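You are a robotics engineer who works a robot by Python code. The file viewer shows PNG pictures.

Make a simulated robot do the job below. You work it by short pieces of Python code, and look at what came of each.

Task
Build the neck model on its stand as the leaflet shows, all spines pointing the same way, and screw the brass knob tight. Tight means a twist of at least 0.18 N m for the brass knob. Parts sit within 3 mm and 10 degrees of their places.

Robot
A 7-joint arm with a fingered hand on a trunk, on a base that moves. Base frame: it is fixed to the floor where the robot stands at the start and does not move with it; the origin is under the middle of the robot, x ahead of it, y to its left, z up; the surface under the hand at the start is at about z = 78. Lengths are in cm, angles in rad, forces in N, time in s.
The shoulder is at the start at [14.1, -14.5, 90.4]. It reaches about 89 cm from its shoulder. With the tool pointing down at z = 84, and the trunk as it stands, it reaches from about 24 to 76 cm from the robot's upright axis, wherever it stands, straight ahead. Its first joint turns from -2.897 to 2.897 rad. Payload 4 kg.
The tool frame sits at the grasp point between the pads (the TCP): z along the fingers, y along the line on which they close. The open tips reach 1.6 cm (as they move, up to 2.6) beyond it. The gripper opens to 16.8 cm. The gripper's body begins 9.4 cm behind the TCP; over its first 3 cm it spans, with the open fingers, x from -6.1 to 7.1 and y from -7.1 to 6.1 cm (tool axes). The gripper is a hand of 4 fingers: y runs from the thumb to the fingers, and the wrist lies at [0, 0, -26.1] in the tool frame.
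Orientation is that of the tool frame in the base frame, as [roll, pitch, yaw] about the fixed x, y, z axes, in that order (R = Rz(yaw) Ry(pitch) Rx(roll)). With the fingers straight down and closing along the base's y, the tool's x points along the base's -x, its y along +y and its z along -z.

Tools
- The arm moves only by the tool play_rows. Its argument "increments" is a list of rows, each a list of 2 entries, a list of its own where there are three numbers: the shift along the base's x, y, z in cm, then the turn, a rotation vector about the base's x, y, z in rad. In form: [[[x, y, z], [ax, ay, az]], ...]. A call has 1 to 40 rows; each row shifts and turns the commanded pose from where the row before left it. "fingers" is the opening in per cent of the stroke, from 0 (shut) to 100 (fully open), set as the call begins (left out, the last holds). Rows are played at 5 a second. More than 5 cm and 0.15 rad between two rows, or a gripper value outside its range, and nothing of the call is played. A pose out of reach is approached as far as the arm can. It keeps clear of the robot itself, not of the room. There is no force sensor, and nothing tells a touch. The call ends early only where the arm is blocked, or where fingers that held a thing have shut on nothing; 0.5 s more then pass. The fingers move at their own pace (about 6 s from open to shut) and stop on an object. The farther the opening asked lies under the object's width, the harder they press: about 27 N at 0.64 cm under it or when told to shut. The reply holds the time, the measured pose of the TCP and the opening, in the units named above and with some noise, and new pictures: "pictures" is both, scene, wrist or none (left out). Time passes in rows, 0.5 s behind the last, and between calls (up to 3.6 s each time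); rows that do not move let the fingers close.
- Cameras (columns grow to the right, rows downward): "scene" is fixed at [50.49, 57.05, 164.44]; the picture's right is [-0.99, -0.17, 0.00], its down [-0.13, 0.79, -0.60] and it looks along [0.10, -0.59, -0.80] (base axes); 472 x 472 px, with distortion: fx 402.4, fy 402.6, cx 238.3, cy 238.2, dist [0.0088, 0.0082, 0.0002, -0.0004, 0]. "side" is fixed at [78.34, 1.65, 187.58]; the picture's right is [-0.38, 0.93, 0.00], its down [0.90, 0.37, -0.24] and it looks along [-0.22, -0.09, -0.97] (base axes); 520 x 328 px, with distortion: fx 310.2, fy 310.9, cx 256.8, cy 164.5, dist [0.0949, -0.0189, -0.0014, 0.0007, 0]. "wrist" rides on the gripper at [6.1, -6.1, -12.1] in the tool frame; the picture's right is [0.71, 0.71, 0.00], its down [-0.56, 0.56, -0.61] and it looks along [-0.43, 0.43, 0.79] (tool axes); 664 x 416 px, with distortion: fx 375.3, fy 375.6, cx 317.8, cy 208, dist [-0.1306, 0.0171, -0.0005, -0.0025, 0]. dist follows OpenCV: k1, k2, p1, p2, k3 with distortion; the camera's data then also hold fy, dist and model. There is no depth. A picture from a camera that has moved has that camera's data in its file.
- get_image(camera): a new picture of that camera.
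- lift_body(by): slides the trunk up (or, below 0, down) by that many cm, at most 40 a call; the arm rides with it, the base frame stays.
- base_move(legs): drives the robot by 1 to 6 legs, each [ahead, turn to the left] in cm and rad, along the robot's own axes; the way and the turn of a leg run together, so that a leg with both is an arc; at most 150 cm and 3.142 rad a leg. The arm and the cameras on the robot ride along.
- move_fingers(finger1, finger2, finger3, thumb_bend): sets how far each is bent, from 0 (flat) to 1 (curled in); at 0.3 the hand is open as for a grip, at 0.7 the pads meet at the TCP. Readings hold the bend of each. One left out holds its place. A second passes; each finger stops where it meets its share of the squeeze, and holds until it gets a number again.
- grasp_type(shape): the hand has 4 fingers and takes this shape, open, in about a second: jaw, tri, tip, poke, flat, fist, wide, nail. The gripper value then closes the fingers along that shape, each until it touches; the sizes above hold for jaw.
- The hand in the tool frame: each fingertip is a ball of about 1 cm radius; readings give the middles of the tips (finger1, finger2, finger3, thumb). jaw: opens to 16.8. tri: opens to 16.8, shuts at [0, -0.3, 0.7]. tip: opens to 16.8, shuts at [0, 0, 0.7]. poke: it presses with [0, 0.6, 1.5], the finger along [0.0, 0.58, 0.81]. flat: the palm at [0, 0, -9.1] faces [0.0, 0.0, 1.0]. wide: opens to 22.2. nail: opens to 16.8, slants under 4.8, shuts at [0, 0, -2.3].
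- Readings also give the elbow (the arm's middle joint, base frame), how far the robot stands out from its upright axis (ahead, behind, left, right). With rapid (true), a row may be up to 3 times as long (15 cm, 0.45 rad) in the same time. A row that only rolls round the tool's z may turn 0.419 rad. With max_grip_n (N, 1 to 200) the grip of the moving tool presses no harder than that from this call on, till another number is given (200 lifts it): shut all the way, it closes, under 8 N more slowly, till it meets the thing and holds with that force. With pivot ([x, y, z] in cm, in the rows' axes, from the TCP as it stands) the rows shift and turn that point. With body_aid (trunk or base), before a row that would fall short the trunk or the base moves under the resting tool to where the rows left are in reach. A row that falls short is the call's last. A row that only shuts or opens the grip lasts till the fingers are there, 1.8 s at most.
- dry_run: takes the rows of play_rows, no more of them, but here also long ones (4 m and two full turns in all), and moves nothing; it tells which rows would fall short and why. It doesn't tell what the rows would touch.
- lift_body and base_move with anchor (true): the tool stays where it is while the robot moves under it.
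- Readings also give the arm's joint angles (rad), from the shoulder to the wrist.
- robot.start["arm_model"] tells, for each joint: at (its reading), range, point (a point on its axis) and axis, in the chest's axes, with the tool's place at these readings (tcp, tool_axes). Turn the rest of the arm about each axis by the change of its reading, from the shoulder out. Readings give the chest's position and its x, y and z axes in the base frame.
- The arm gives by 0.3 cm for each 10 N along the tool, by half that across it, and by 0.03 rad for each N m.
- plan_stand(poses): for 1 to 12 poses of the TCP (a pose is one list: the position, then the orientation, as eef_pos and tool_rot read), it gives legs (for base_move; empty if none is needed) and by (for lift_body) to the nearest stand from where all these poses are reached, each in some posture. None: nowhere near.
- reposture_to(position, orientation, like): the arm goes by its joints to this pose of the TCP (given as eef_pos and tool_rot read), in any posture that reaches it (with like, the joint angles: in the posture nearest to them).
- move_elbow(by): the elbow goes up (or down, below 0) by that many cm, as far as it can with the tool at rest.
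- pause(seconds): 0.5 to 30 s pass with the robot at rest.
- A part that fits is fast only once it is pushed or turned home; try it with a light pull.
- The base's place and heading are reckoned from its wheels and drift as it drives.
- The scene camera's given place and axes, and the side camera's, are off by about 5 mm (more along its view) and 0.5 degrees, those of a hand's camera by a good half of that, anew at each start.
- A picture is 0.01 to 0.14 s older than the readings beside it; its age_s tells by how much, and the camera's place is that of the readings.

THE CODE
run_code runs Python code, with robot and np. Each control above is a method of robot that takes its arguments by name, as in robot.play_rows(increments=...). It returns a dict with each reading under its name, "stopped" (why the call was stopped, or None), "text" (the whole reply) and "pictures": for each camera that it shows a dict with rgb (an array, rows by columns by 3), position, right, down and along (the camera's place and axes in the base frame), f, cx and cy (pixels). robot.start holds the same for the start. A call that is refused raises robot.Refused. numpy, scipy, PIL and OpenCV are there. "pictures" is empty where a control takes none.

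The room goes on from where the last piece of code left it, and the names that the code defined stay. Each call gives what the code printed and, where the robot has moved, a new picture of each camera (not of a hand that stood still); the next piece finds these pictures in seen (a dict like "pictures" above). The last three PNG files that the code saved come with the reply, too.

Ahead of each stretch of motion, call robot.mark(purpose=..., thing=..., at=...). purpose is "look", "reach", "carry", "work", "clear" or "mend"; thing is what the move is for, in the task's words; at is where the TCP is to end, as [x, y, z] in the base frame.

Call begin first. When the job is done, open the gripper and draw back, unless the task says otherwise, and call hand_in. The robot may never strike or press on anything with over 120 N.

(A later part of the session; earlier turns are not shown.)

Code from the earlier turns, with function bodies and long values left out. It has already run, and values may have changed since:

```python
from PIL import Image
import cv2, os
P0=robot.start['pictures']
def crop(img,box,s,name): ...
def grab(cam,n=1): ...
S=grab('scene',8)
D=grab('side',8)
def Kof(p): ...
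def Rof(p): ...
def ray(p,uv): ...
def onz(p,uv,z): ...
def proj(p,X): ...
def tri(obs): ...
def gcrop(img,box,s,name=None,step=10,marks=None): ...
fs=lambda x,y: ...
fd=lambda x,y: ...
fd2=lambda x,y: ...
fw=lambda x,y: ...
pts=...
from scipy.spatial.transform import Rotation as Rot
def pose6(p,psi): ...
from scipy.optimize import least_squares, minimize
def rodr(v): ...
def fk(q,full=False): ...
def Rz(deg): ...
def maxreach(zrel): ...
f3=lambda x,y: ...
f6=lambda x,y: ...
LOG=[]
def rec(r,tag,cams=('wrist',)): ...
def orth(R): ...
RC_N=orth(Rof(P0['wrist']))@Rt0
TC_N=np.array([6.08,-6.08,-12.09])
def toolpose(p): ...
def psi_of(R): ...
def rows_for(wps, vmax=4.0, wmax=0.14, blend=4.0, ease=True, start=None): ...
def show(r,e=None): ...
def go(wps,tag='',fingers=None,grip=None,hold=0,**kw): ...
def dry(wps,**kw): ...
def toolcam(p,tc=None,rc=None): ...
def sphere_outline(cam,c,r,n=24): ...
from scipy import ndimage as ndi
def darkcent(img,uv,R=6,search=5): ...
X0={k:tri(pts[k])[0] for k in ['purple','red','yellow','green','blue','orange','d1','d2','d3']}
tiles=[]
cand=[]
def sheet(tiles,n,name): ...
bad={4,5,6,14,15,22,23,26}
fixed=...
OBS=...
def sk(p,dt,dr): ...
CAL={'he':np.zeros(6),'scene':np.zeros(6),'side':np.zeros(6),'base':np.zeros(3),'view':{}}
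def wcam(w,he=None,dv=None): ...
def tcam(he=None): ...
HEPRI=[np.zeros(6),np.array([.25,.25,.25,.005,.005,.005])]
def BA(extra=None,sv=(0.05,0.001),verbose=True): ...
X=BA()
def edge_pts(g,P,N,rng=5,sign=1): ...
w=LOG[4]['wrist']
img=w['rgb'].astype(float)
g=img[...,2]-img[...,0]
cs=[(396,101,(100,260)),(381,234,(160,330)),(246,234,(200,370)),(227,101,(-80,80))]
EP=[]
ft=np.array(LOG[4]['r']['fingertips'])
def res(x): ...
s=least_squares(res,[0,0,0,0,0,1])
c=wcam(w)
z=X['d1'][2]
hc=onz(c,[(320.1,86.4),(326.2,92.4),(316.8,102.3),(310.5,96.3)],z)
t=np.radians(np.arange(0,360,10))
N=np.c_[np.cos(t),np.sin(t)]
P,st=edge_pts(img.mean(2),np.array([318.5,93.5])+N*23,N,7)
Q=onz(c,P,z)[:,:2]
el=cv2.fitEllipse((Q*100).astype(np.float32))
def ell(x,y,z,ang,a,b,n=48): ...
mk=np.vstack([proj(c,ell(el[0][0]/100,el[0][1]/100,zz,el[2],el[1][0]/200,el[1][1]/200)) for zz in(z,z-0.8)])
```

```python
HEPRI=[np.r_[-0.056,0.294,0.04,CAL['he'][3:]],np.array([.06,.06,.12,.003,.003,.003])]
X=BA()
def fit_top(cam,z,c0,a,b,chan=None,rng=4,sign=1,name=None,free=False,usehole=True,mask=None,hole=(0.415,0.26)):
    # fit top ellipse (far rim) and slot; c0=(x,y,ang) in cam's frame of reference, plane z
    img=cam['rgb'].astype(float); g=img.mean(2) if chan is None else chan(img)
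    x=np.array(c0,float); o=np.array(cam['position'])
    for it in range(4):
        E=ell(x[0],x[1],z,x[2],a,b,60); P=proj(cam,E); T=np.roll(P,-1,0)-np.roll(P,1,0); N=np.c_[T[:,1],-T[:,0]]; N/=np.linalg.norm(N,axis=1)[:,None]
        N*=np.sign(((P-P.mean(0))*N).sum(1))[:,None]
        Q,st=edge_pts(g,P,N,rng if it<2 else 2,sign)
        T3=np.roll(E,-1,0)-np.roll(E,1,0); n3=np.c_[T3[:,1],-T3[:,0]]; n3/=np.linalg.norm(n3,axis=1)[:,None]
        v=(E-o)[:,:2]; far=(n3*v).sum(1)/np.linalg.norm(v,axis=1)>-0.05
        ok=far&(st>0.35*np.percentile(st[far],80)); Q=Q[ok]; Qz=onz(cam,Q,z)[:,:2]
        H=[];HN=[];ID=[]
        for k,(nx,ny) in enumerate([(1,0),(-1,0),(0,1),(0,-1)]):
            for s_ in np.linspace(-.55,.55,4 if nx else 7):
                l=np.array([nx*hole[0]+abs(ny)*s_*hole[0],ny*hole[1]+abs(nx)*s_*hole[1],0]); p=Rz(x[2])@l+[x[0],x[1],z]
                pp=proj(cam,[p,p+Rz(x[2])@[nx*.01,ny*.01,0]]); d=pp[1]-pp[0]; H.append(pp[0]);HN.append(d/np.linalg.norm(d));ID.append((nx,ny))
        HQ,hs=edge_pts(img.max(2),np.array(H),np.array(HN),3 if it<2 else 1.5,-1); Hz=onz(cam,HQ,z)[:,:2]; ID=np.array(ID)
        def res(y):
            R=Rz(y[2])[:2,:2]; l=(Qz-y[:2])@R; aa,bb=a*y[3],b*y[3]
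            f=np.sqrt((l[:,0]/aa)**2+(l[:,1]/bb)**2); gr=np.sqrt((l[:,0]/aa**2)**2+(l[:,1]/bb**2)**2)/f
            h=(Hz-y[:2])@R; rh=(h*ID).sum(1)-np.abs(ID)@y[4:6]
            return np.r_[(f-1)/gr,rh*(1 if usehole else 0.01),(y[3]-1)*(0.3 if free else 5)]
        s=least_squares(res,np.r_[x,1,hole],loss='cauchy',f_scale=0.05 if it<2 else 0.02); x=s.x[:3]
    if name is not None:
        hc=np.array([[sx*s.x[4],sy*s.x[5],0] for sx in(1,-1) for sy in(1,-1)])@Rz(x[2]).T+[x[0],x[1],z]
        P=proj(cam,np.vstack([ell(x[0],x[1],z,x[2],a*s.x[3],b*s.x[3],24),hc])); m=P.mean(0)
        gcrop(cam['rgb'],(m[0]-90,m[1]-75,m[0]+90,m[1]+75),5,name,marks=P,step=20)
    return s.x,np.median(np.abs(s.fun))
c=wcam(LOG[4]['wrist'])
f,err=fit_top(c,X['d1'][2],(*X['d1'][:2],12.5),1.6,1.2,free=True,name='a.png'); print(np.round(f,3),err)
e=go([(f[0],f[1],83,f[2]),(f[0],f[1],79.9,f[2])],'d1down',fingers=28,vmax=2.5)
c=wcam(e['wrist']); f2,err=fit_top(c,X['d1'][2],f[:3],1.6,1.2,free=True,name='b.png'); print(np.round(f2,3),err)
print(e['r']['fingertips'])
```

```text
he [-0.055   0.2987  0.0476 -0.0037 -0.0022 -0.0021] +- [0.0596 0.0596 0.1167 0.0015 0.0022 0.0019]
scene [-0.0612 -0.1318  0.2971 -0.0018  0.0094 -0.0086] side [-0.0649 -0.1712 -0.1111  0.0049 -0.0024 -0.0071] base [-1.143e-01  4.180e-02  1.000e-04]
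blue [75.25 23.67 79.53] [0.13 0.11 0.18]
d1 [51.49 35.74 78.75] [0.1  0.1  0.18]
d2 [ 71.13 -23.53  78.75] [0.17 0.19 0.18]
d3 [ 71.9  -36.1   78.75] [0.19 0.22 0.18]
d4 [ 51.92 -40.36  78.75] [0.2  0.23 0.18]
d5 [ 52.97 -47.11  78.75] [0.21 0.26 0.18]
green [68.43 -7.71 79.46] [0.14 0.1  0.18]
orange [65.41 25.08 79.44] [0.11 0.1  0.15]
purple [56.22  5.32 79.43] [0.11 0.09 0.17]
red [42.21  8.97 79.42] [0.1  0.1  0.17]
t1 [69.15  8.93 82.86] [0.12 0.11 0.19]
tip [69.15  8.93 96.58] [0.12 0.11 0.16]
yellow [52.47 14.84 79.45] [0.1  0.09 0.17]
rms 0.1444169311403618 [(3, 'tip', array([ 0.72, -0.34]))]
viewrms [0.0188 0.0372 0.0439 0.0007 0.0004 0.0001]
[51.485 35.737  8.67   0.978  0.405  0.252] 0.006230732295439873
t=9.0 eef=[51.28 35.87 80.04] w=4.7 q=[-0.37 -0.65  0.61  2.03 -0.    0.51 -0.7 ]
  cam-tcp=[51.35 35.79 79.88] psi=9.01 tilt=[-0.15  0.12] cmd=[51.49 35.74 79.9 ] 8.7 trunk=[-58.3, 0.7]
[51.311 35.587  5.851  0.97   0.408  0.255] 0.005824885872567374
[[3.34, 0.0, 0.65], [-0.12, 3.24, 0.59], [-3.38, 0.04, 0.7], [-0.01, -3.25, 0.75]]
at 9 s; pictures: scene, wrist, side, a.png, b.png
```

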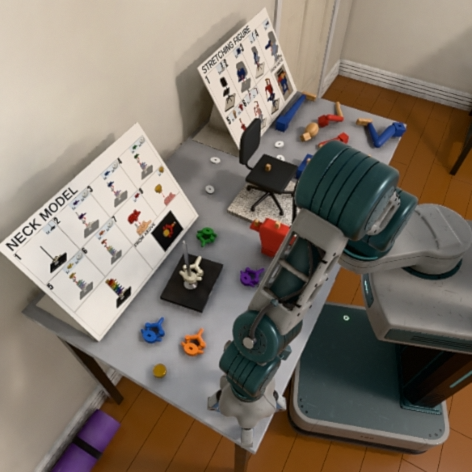

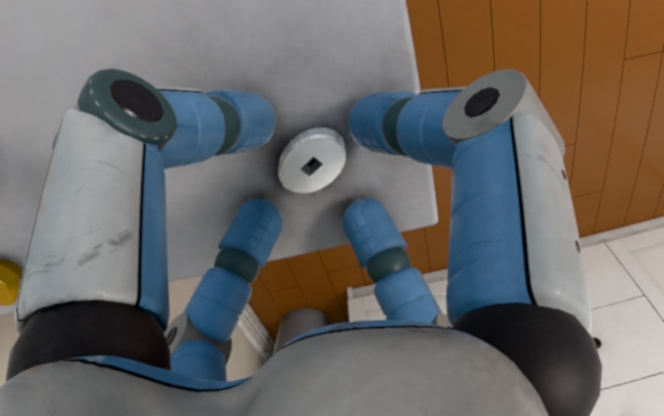

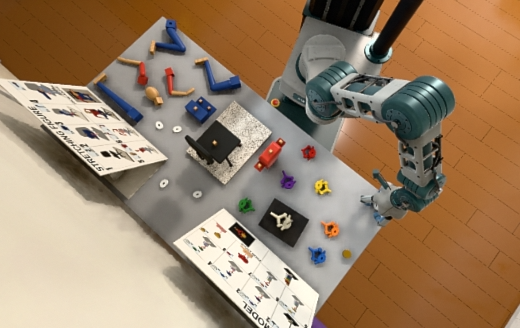

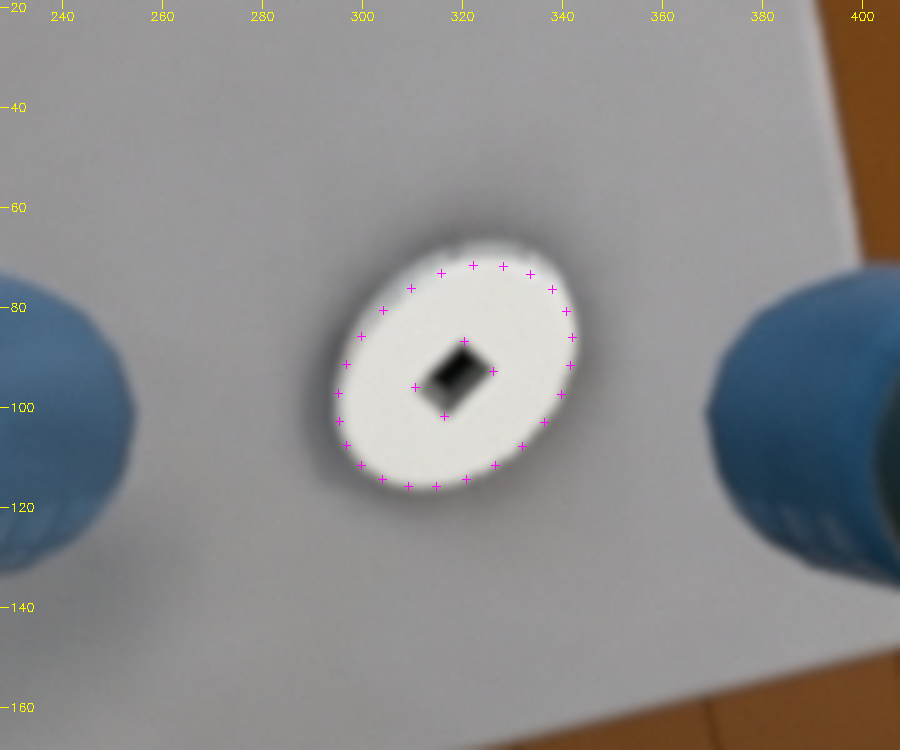

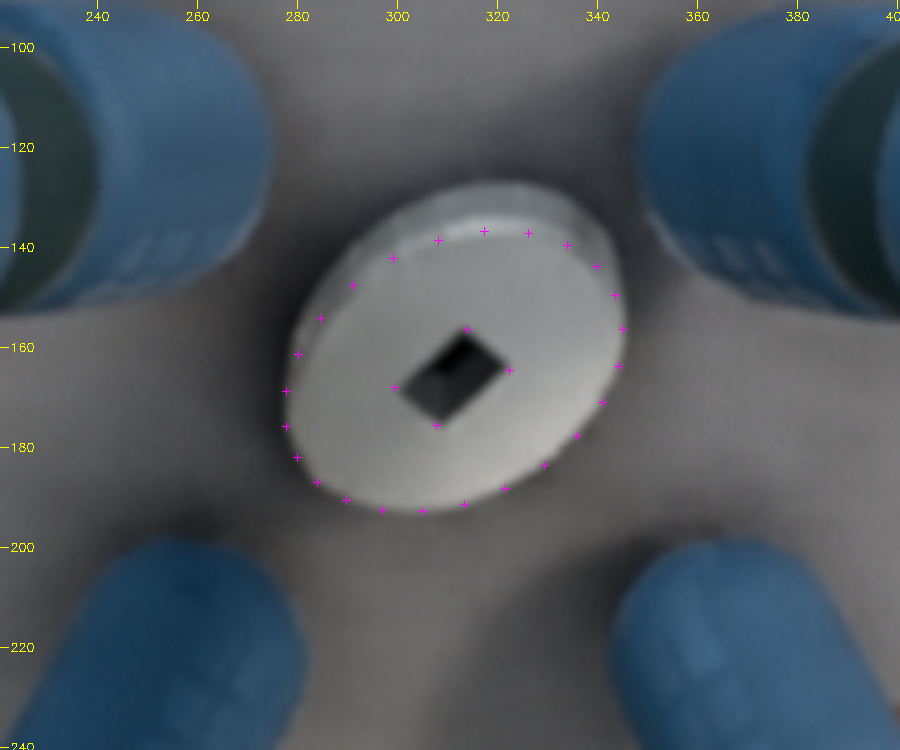

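```python
def fit_top(cam,z,c0,a,b,chan=None,rng=4,sign=1,name=None,free=False,hole=(0.41,0.255),dz=0.1,wrim=0.5):
    img=cam['rgb'].astype(float); g=img.mean(2) if chan is None else chan(img)
    y=np.r_[c0,a,b,hole,dz].astype(float); o=np.array(cam['position'])
    for it in range(5):
        x=y[:3]
        E=ell(x[0],x[1],z-y[7],x[2],y[3],y[4],60); P=proj(cam,E); T=np.roll(P,-1,0)-np.roll(P,1,0); N=np.c_[T[:,1],-T[:,0]]; N/=np.linalg.norm(N,axis=1)[:,None]
        N*=np.sign(((P-P.mean(0))*N).sum(1))[:,None]
        Q,st=edge_pts(g,P,N,rng if it<2 else 2,sign)
        T3=np.roll(E,-1,0)-np.roll(E,1,0); n3=np.c_[T3[:,1],-T3[:,0]]; n3/=np.linalg.norm(n3,axis=1)[:,None]
        v=(E-o)[:,:2]; far=(n3*v).sum(1)/np.linalg.norm(v,axis=1)>-0.05
        ok=far&(st>0.35*np.percentile(st[far],80)); Q=Q[ok]; dq=ray(cam,Q)
        H=[];HN=[];ID=[]
        for k,(nx,ny) in enumerate([(1,0),(-1,0),(0,1),(0,-1)]):
            for s_ in (np.linspace(-.5,.5,5) if nx else np.linspace(-.68,.68,9)):
                l=np.array([nx*hole[0]+abs(ny)*s_*hole[0],ny*hole[1]+abs(nx)*s_*hole[1],0]); p=Rz(x[2])@l+[x[0],x[1],z]
                pp=proj(cam,[p,p+Rz(x[2])@[nx*.01,ny*.01,0]]); d=pp[1]-pp[0]; H.append(pp[0]);HN.append(d/np.linalg.norm(d));ID.append((nx,ny))
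        HQ,hs=edge_pts(img.max(2),np.array(H),np.array(HN),3 if it<2 else 1.5,-1); Hz=onz(cam,HQ,z)[:,:2]; ID=np.array(ID)
        def res(y):
            Qz=(o+dq*((z-y[7]-o[2])/dq[:,2])[:,None])[:,:2]
            R=Rz(y[2])[:2,:2]; l=(Qz-y[:2])@R; aa,bb=y[3],y[4]
            f=np.sqrt((l[:,0]/aa)**2+(l[:,1]/bb)**2); gr=np.sqrt((l[:,0]/aa**2)**2+(l[:,1]/bb**2)**2)/f
            h=(Hz-y[:2])@R; rh=(h*ID).sum(1)-np.abs(ID)@y[5:7]
            return np.r_[wrim*(f-1)/gr,rh,(y[3]/a+y[4]/b-2)*0.03,np.array([y[3]/a-y[4]/b,y[7]-dz])*(0.02 if free else 1)]
        s=least_squares(res,y,loss='soft_l1',f_scale=0.03 if it<2 else 0.008); y=s.x
    x=y[:3]
    if name is not None:
        hc=np.array([[sx*y[5],sy*y[6],0] for sx in(1,-1) for sy in(1,-1)])@Rz(x[2]).T+[x[0],x[1],z]
        P=proj(cam,np.vstack([ell(x[0],x[1],z-y[7],x[2],y[3],y[4],24),hc])); m=P.mean(0)
        gcrop(cam['rgb'],(m[0]-90,m[1]-75,m[0]+90,m[1]+75),5,name,marks=P,step=20)
    return y,np.median(np.abs(s.fun))
np.set_printoptions(suppress=True,linewidth=160)
for w in (LOG[4]['wrist'],LOG[5]['wrist'],seen['wrist']):
    c=wcam(w); uv=darkcent(w['rgb'],proj(c,X['d1']),R=12,search=8); p=onz(c,uv,78.75)
    f,err=fit_top(c,78.75,(p[0],p[1],11),1.55,1.2,free=True); print(np.round(f,3),round(err,4),np.round(proj(c,[f[0],f[1],78.75]),2),np.round(toolpose(w)[0],2),w['age_s'])
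```

```text
[51.488 35.742 11.596  1.613  1.219  0.402  0.25   0.168] 0.0028 [318.42  94.51] [51.74 35.65 88.09] 0.027
[51.309 35.595 10.085  1.599  1.19   0.405  0.254  0.115] 0.002 [311.02 166.32] [51.35 35.79 79.88] 0.032
[51.308 35.594 10.053  1.6    1.189  0.404  0.253  0.112] 0.0016 [311.03 166.29] [51.35 35.79 79.88] 0.032
at 9 s; pictures: none, as the robot has not moved
```

```python
for e in LOG[2:]:
    p,R=fk(e['r']['joint angles']); pc,Rc=toolpose(e['wrist'])
    Re=Rot.from_euler('xyz',e['r']['tool_rot']).as_matrix()
    print(np.round(pc-p,2),np.round(e['r']['eef_pos']-p,2),np.round(Rot.from_matrix(Rc@R.T).as_rotvec(),4),np.round(Rot.from_matrix(Re@R.T).as_rotvec(),4),e['r']['chest position'])
def line_on(w,a,b,z,chan=lambda i:i[...,2]):
    a,b=np.array(a,float),np.array(b,float); P=np.linspace(a,b,12); d=(b-a)/np.linalg.norm(b-a); N=np.tile([d[1],-d[0]],(12,1))
    Q,_=edge_pts(chan(w['rgb'].astype(float)),P,N,5,0); return onz(wcam(w),Q,z)[:,:2]
n1=np.array([0.944,-0.329]);n2=np.array([0.329,0.944])
for w,ls,d in((LOG[4]['wrist'],[((388,10),(398,65)),((200,199),(400,151))],(51.488,35.742)),(LOG[5]['wrist'],[((407,10),(417,85)),((430,172),(436,212)),((275,258),(345,244)),((408,229),(430,224)),((172,280),(205,274))],(51.309,35.595))):
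    for a,b in ls:
        Q=line_on(w,a,b,78.0); n=n1 if abs(a[1]-b[1])>abs(a[0]-b[0]) else n2; m=n2 if n is n1 else n1
        print(np.round((Q@n)[[0,5,11]],2),np.round((Q@m)[[0,5,11]],1),'rel',np.round(((Q-d)@n).mean(),3))
    print()
```

```text
[ 11.77  -0.06 109.75] [ 11.85   0.06 109.74] [-0.0007  0.0016  0.0008] [-0.0016  0.0013 -0.0018] [11.79, 0.08, 109.81]
[ 11.79   0.01 109.86] [ 11.7    0.11 109.85] [ 0.0021 -0.0009  0.0018] [-0.0005  0.0004  0.0011] [11.82, -0.02, 109.89]
[ 11.79  -0.02 109.93] [ 11.69   0.14 109.79] [ 0.0007 -0.0007  0.0017] [-0.0014  0.0006 -0.0017] [11.82, -0.01, 109.89]
[ 11.74   0.   109.76] [ 11.67   0.08 109.92] [0.0011 0.0002 0.0024] [-0.0004 -0.0023  0.0008] [11.82, -0.01, 109.89]
[31.82 31.83 31.83] [47.3 48.7 50.5] rel -5.019
[56.18 56.21 56.19] [47.6 40.5 32.7] rel 5.518

[31.8  31.79 31.79] [45.8 47.  48.6] rel -4.931
[31.79 31.79 31.79] [52.7 53.8 55.1] rel -4.935
[55.88 55.88 55.88] [40.4 38.6 36.6] rel 5.399
[55.87 55.88 55.87] [33.3 32.8 32.2] rel 5.39
[55.74 55.72 55.78] [46.7 45.7 44.5] rel 5.337
at 9 s; pictures: none, as the robot has not moved
```

```python
CH=np.array([11.77,0.0,109.84])
def bestpose(e):
    pc,Rc=toolpose(e['wrist']); r=e['r']; pf,Rf=fk(r['joint angles'])
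    Re=Rot.from_euler('xyz',r['tool_rot']).as_matrix()
    ps=[pc,np.array(r['eef_pos'])]
    if r['time']>3: ps.append(pf+CH)
    return np.mean(ps,0),orth(Rc+Re+Rf)
def ecam(e,he=None,dv=None):
    he=CAL['he'] if he is None else he
    if 'bp' not in e: e['bp']=bestpose(e)
    p,R=e['bp']
    if dv is not None: p=p+dv[:3]; R=rodr(dv[3:])@R
    q=dict(e['wrist']); q['position']=p+R@(TC_N+he[:3]); q['right'],q['down'],q['along']=RC_N@rodr(he[3:]).T@R.T; return q
def wcam(w,he=None,dv=None):
    for e in LOG:
        if e['wrist'] is w: return ecam(e,he,dv)
    q=ecam(LOG[-1],he,dv); q['rgb']=w['rgb']; return q
def tc_of(e):
    c=tcam(); c['rgb']=e['wrist']['rgb']; return c
e=go([(51.5,35.72,79.42,10.8)],'d1touch')
for e in LOG[-2:]:
    c=tc_of(e); uv=darkcent(c['rgb'],(311,170),R=12,search=10); p=onz(c,uv,1.0)
    f,err=fit_top(c,1.0,(p[0],p[1],0),1.6,1.2,dz=-0.11); print(np.round(f,3),round(err,4),np.round(proj(c,[f[0],f[1],1.0]),2),np.round(bestpose(e)[0],2),e['r']['fingertips'])
    for a,b in [((408,10),(418,85)),((432,177),(437,212)),((277,261),(345,247))]:
        Q=line_on(e['wrist'],a,b,78.0); n=n1 if abs(a[1]-b[1])>abs(a[0]-b[0]) else n2; print(np.round((Q@n)[[0,5,11]],2),end=' ')
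    print(onz(ecam(e),proj(c,[f[0],f[1],1.0]),78.75))
```

```text
t=9.6 eef=[51.4  35.93 79.77] w=4.76 q=[-0.36 -0.66  0.62  2.03  0.    0.5  -0.73]
  cam-tcp=[51.47 35.73 79.64] psi=10.47 tilt=[0.17 0.05] cmd=[51.5  35.72 79.42] 10.8 trunk=[-58.3, 0.7]
[ 0.13  -0.246 -1.073  1.581  1.178  0.402  0.252 -0.111] 0.0022 [311.   166.32] [51.34 35.82 79.96] [[3.34, 0.0, 0.65], [-0.12, 3.24, 0.59], [-3.38, 0.04, 0.7], [-0.01, -3.25, 0.75]]
[31.76 31.75 31.76] [31.76 31.76 31.76] [55.98 55.97 55.98] [51.32628012 35.65763876 78.75      ]
[ 0.031 -0.04  -0.423  1.618  1.204  0.407  0.254 -0.109] 0.0019 [312.9  170.81] [51.43 35.82 79.68] [[3.34, 0.0, 0.65], [0.03, 3.17, 0.6], [-3.38, 0.04, 0.7], [-0.06, -3.3, 0.59]]
[31.85 31.86 31.85] [31.79 31.79 31.8 ] [56.08 56.08 56.07] [51.38414965 35.74346232 78.75      ]
at 10 s; pictures: scene, wrist, side
```

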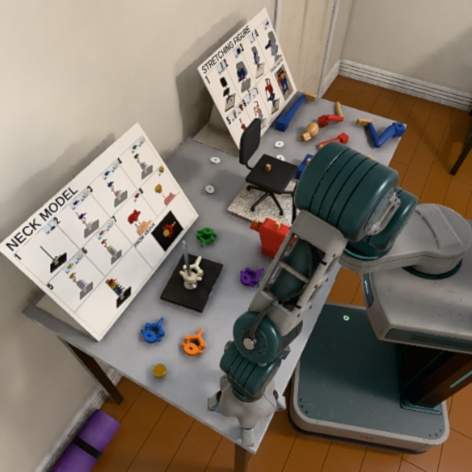

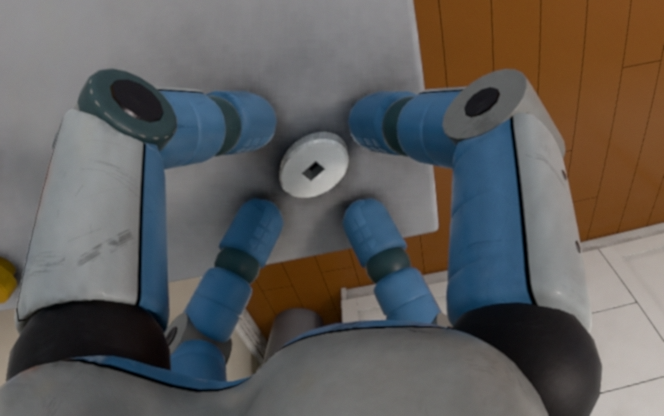

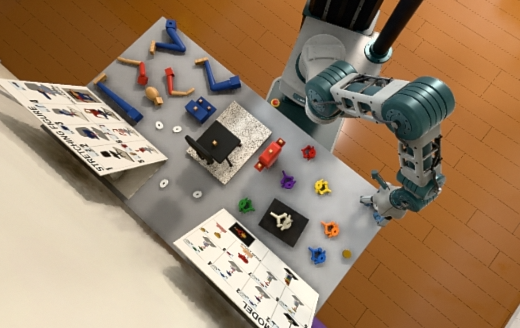

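```python
e=go([(51.5,35.72,79.72,10.8)],'d1grip',fingers=0,grip=10,hold=3)
print(e['r']['text'])
c=tc_of(e); uv=darkcent(c['rgb'],(311,170),R=12,search=10); p=onz(c,uv,1.0)
f,err=fit_top(c,1.0,(p[0],p[1],0),1.6,1.2,dz=-0.11,name='a.png'); print(np.round(f,3),round(err,4))
```

```text
t=10.9 eef=[51.41 35.8  79.82] w=2.11 q=[-0.36 -0.66  0.61  2.03  0.    0.5  -0.73]
  cam-tcp=[51.31 35.75 79.59] psi=10.68 tilt=[-0.02  0.04] cmd=[51.5  35.72 79.72] 10.8 trunk=[-58.3, 0.7]
time: 10.9
eef_pos: [51.41, 35.8, 79.82]
tool_rot: [3.14, 0.002, -2.957]
grip_width: 2.11
shape: jaw
bend: [0.62, 0.65, 0.63, 0.66]
fingertips: [[2.51, -0.03, 0.7], [-0.02, 2.14, 0.76], [-2.29, 0.02, 0.69], [-0.02, -1.83, 0.67]]
joint angles: [-0.365, -0.66, 0.613, 2.028, 0.0, 0.499, -0.733]
elbow: [42.5, 21.23, 129.21]
joints allow a turn about the tool's z of: [4.014, -2.269]
trunk travel left (down, up): [-58.3, 0.7]
robot x, y, heading: [11.94, 0.21, -0.001]
stands out: [46.9, 25.5, 42.9, 26.7]
chest position: [11.82, -0.02, 109.89]
chest axes: [[1.0, 0.0006, 0.0001], [-0.0006, 1.0, 0.0], [-0.0001, 0.0, 1.0]]
[ 0.103  0.04  -1.231  1.57   1.182  0.406  0.254 -0.1  ] 0.0062
at 11 s; pictures: scene, wrist, side, a.png
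```

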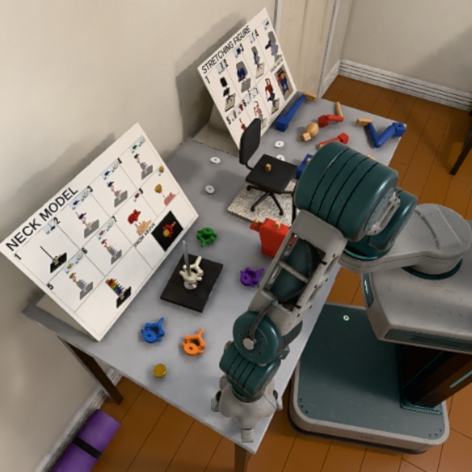

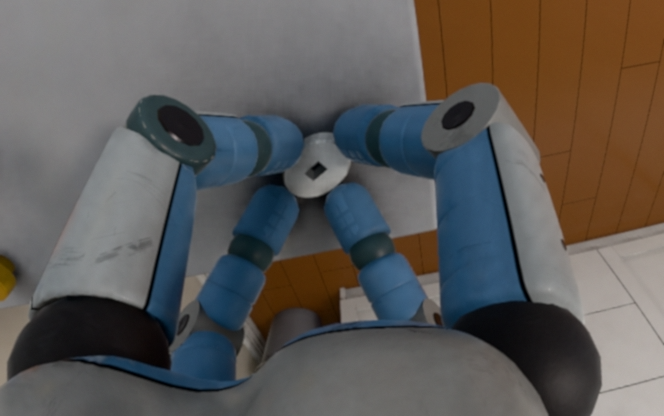

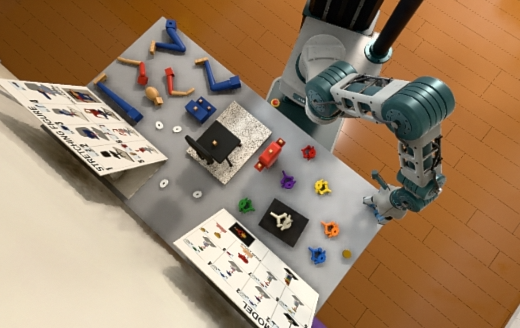

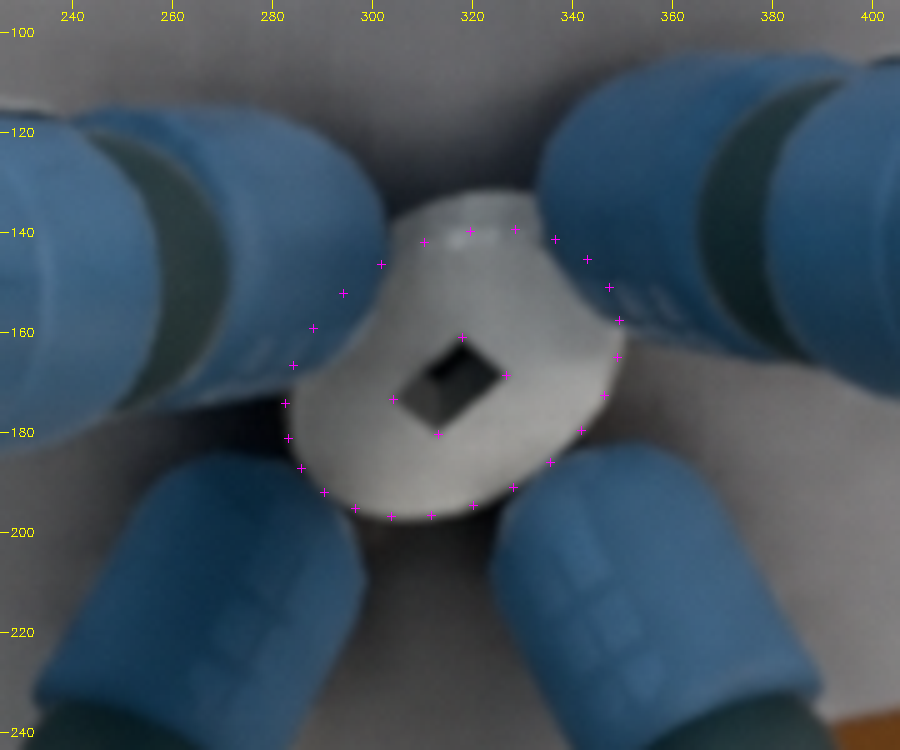

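```python
c=ecam(LOG[3])
for a,b in [((171,138),(221,192)),((172,124),(232,82)),((243,207),(302,176)),((242,82),(258,105))]:
    Q=line_on(LOG[3]['wrist'],a,b,79.0,lambda i:i.mean(2)); d=np.linalg.svd(Q-Q.mean(0))[2][0]; print(np.degrees(np.arctan(d[1]/d[0])))
robot.mark(purpose='carry',thing='first white disc',at=[69.15,8.93,90])
e=go([(51.5,35.72,84,10.8),(60,22.5,99,0),(66.5,13,102.6,-9),(69.25,8.9,102.3,-10.5)],'d1hover',vmax=3.5)
print(e['r']['fingertips'])
c=tc_of(e); uv=darkcent(c['rgb'],(313,170),R=12,search=10); p=onz(c,uv,0.95)
f,err=fit_top(c,0.95,(p[0],p[1],0),1.6,1.2,dz=-0.11,name='a.png'); print(np.round(f,3),round(err,4))
gcrop(e['wrist']['rgb'],(240,0,400,200),6,'b.png',marks=proj(ecam(e),[X['tip'],X['t1']]))
```

```text
81.49446006662235
-10.45986085237332
-10.396575722275847
79.50895877611448
t=14.2 eef=[ 69.26   8.89 102.43] w=0.0 q=[ 0.1  -0.39  0.19  1.73 -0.01  1.22 -1.09]
  cam-tcp=[ 69.24   8.94 102.4 ] psi=-10.40 tilt=[-0.23  0.14] cmd=[ 69.25   8.9  102.3 ] -10.5 trunk=[-58.3, 0.7]
[[1.27, -0.01, 0.73], [-0.05, 0.92, 0.73], [-1.18, 0.04, 0.91], [0.02, -0.9, 0.82]]
[  0.27    0.098 -20.422   1.563   1.166   0.402   0.248  -0.107] 0.0087
at 14 s; pictures: scene, wrist, side, a.png, b.png
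```

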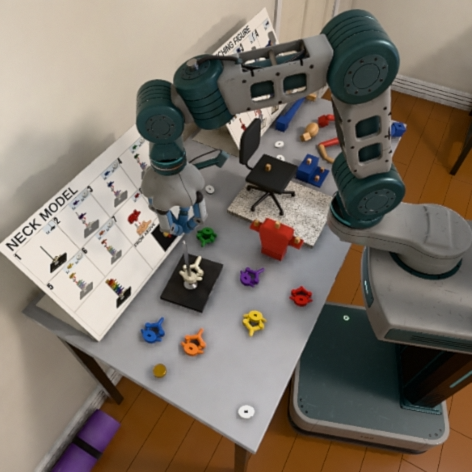

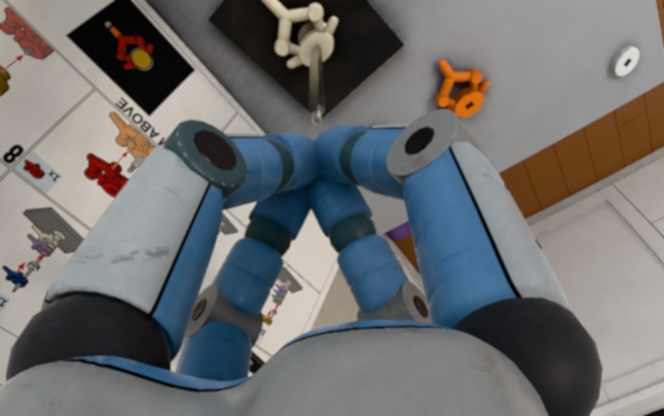

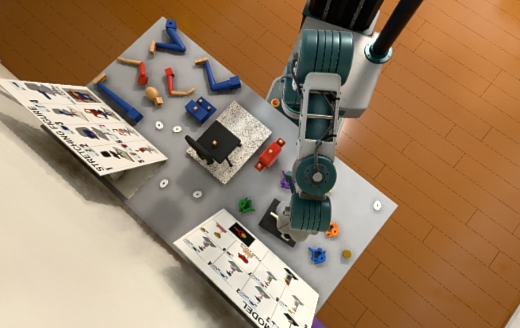

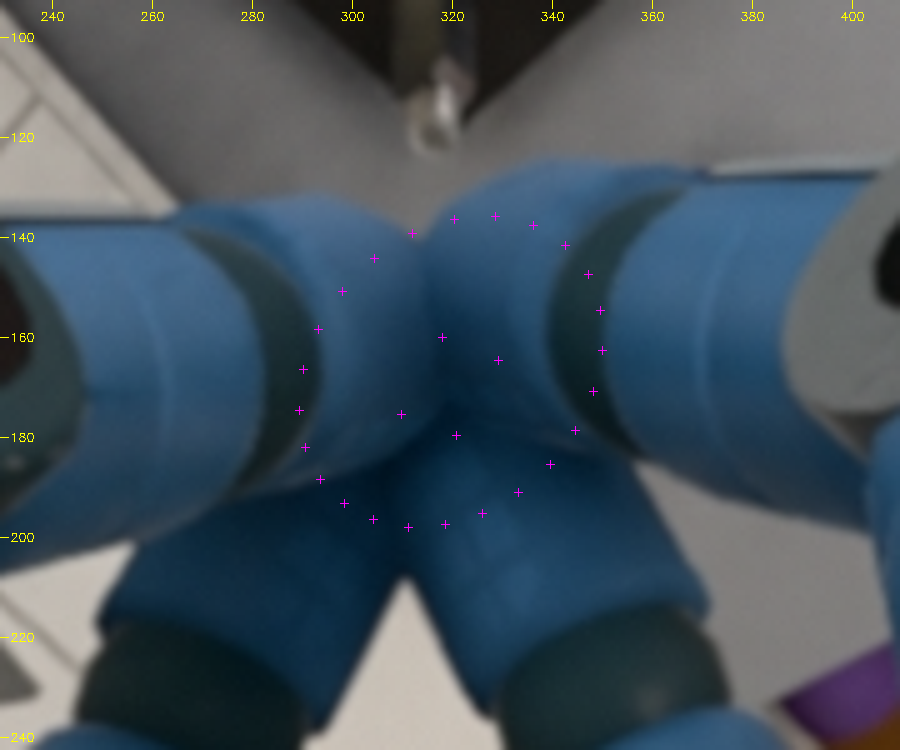

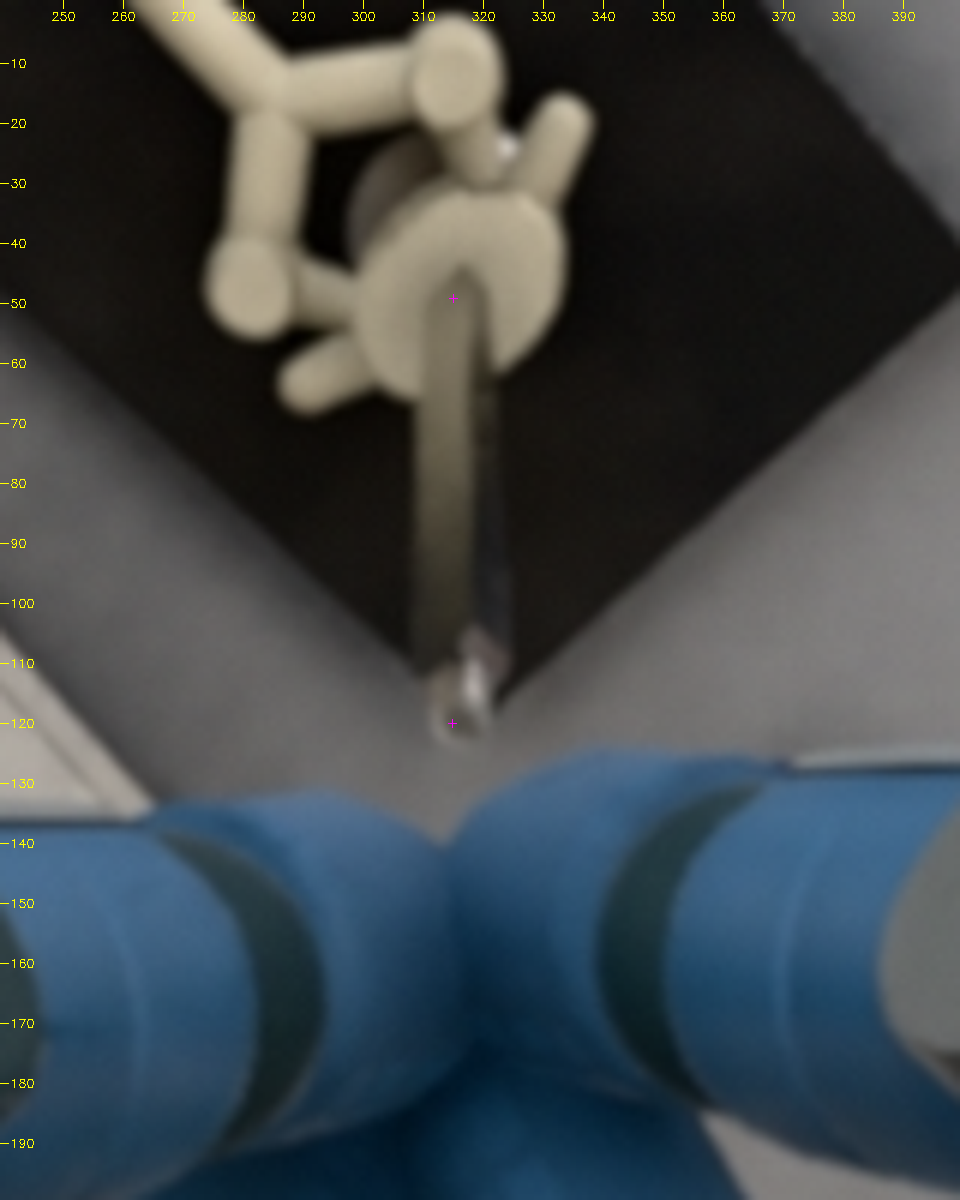

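```python
e=LOG[-1]; iv=len(LOG)-1; print(iv); c=ecam(e)
for k in('orange','d1'):
    m=darkcent(c['rgb'],proj(c,X[k]),R=8,search=6); print(k,m,proj(c,X[k]),onz(c,m,X[k][2]))
    if k=='orange': OBS.append((iv,k,m,0.3))
print(darkcent(S['rgb'],(245.5,410),R=4,search=2),darkcent(seen['scene']['rgb'],(245.5,410),R=4,search=2))
gcrop(e['wrist']['rgb'],(295,90,340,130),22,'a.png',step=5)
gcrop(e['wrist']['rgb'],(270,0,345,75),13,'b.png',step=5)
gcrop(np.clip(LOG[6]['wrist']['rgb']*1.5,0,255).astype(np.uint8),(275,125,355,205),12,'c.png',step=5)
```

```text
8
orange [469.02107958 104.91218263] [468.46598745 105.48086544] [65.33239057 25.07647848 79.44399493]
d1 [627.13190576  62.07679664] [626.19980707  61.9274679 ] [51.42300791 35.84141749 78.75048539]
[245.49577227 410.36189403] [245.58593272 411.19327217]
at 14 s; pictures: a.png, b.png, c.png
```

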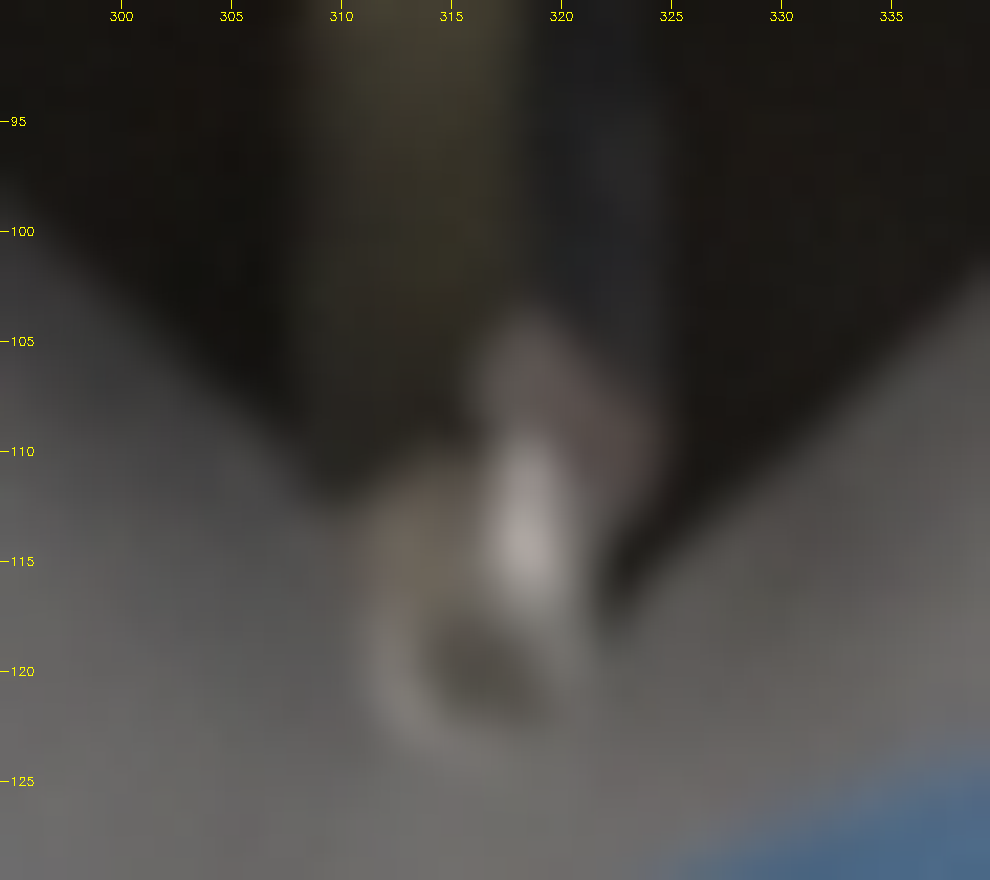

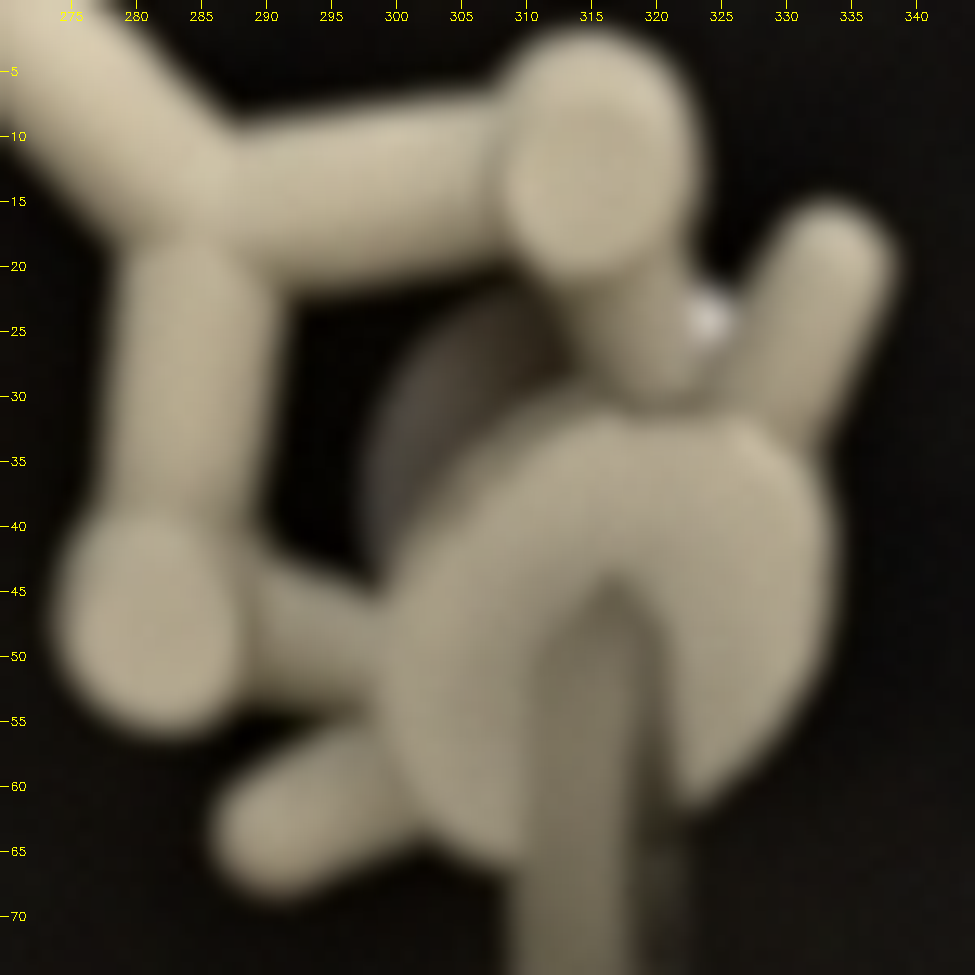

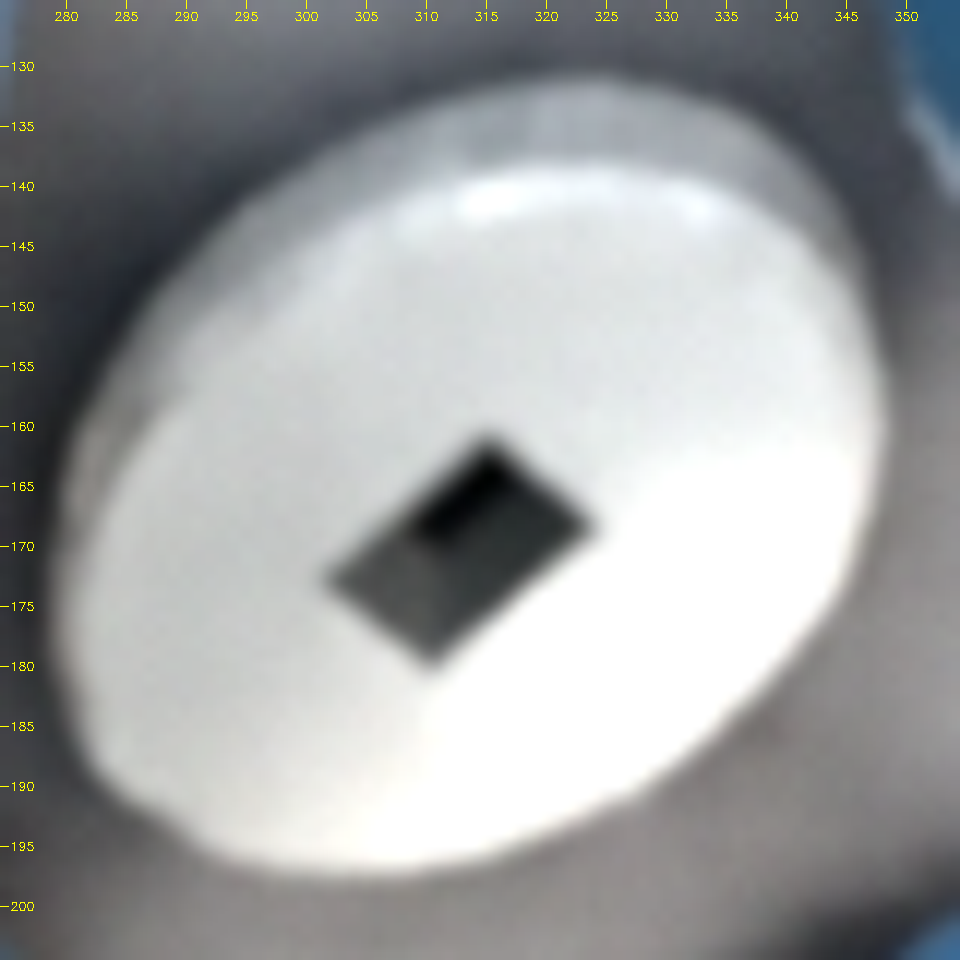

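```python
OBS+=[(8,'tip',np.array([316.2,119.8]),0.5),(8,'t1',np.array([316.0,49.0]),0.4)]
OBS+=[(5,'d1',np.array([311.02,166.32]),0.3),(6,'d1',np.array([312.9,170.81]),0.3)]
X=BA(sv=(0.06,0.001))
robot.mark(purpose='mend',thing='first white disc',at=[51.45,35.88,77])
r=robot.grasp_type(shape='nail'); print(r['text'])
e=go([(62,20,99,0),(51.45,35.88,85,10.8)],'d1above2',fingers=21)
print(e['r']['text'])
```

```text
he [-0.0567  0.3036  0.0458 -0.0023 -0.001  -0.0036] +- [0.0587 0.0589 0.1166 0.0012 0.0017 0.0017]
scene [-0.1091 -0.1097  0.2921 -0.0017  0.0103 -0.0076] side [-0.057  -0.1147 -0.132   0.0046 -0.0018 -0.0061] base [-0.1082  0.0441 -0.001 ]
blue [75.17 23.69 79.41] [0.12 0.1  0.16]
d1 [51.38 35.76 78.64] [0.08 0.09 0.16]
d2 [ 71.1  -23.55  78.64] [0.15 0.17 0.16]
d3 [ 71.88 -36.12  78.64] [0.17 0.21 0.16]
d4 [ 51.88 -40.42  78.64] [0.18 0.21 0.16]
d5 [ 52.94 -47.18  78.64] [0.19 0.24 0.16]
green [68.39 -7.71 79.38] [0.12 0.09 0.17]
orange [65.31 25.09 79.35] [0.1  0.08 0.14]
purple [56.15  5.32 79.36] [0.09 0.08 0.16]
red [42.12  8.96 79.36] [0.08 0.09 0.17]
t1 [69.11  8.97 82.75] [0.09 0.08 0.17]
tip [69.11  8.97 96.54] [0.09 0.08 0.15]
yellow [52.38 14.84 79.38] [0.09 0.08 0.16]
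rms 0.13343199901318928 []
viewrms [0.019  0.0243 0.0321 0.0003 0.0002 0.0002]
time: 15.1
eef_pos: [69.29, 8.92, 102.31]
tool_rot: [3.141, -0.004, 2.962]
grip_width: 16.79
shape: nail
bend: [0.1, 0.31, 0.08, 0.3]
fingertips: [[11.78, -0.04, -0.81], [-0.01, 9.19, 0.8], [-12.01, -0.01, -0.91], [-0.03, -9.07, 0.83]]
joint angles: [0.096, -0.387, 0.19, 1.735, -0.003, 1.22, -1.096]
elbow: [42.12, 0.99, 135.28]
trunk travel left (down, up): [-58.3, 0.7]
robot x, y, heading: [11.94, 0.21, -0.001]
stands out: [70.8, 25.5, 26.7, 26.7]
chest position: [11.83, -0.02, 109.89]
chest axes: [[1.0, 0.0006, 0.0], [-0.0006, 1.0, -0.0001], [0.0, 0.0001, 1.0]]
t=18.0 eef=[51.46 36.21 85.14] w=3.51 q=[-0.37 -0.66  0.47  2.02  0.    0.65 -0.73]
  cam-tcp=[51.38 36.14 84.95] psi=10.92 tilt=[ 0.09 -0.12] cmd=[51.45 35.88 85.  ] 10.8 trunk=[-58.3, 0.7]
time: 18.0
eef_pos: [51.46, 36.21, 85.14]
tool_rot: [-3.137, 0.002, -2.952]
grip_width: 3.51
shape: nail
bend: [0.05, 0.68, 0.05, 0.45]
fingertips: [[12.48, -0.01, -1.31], [0.04, 2.78, -2.29], [-12.43, -0.02, -1.29], [0.01, -2.72, -2.3]]
joint angles: [-0.37, -0.658, 0.466, 2.025, 0.005, 0.654, -0.733]
elbow: [41.0, 18.92, 131.93]
joints allow a turn about the tool's z of: [4.014, -2.269]
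trunk travel left (down, up): [-58.3, 0.7]
robot x, y, heading: [11.94, 0.21, -0.001]
stands out: [53.4, 25.5, 45.7, 26.7]
chest position: [11.84, -0.01, 109.89]
chest axes: [[1.0, 0.0006, -0.0001], [-0.0006, 1.0, -0.0001], [0.0001, 0.0001, 1.0]]
at 18 s; pictures: scene, wrist, side
```

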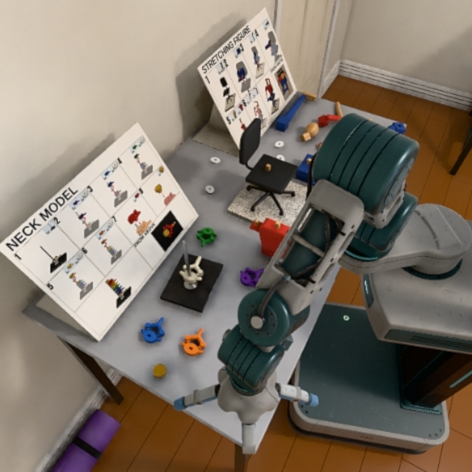

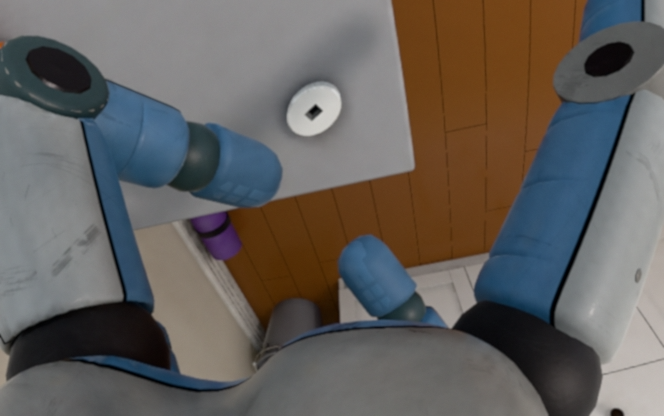

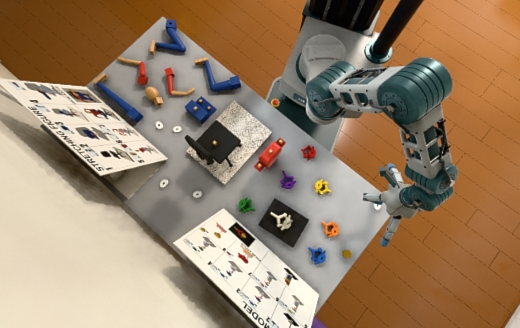

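```python
e=LOG[-1]; c=ecam(e); uv=darkcent(c['rgb'],(314,112),R=10,search=6); p=onz(c,uv,78.66)
f,err=fit_top(c,78.66,(p[0],p[1],11),1.6,1.2); print(np.round(f,3),round(err,4))
gcrop(e['wrist']['rgb'],(100,70,460,330),3,'a.png',step=20)
r=robot.move_fingers(finger1=0.59,finger2=0.6,finger3=0.59,thumb_bend=0.6); e=rec(r,'bend'); print(r['text'])
```

```text
[51.317 35.832  9.35   1.591  1.199  0.406  0.255  0.107] 0.0025
time: 19.2
eef_pos: [51.45, 36.18, 85.17]
tool_rot: [-3.137, 0.002, -2.952]
grip_width: 9.25
shape: fingers
bend: [0.21, 0.71, 0.2, 0.55]
fingertips: [[10.44, -0.03, 0.09], [-0.14, 2.22, -2.03], [-10.66, 0.06, 0.09], [0.01, -1.69, -1.57]]
joint angles: [-0.37, -0.66, 0.464, 2.026, 0.003, 0.653, -0.733]
elbow: [41.0, 19.01, 131.73]
trunk travel left (down, up): [-58.3, 0.7]
robot x, y, heading: [11.94, 0.21, -0.001]
stands out: [51.6, 25.5, 45.1, 26.7]
chest position: [11.83, -0.01, 109.89]
chest axes: [[1.0, 0.0006, 0.0], [-0.0006, 1.0, -0.0002], [0.0, 0.0002, 1.0]]
at 19 s; pictures: scene, wrist, side, a.png
```

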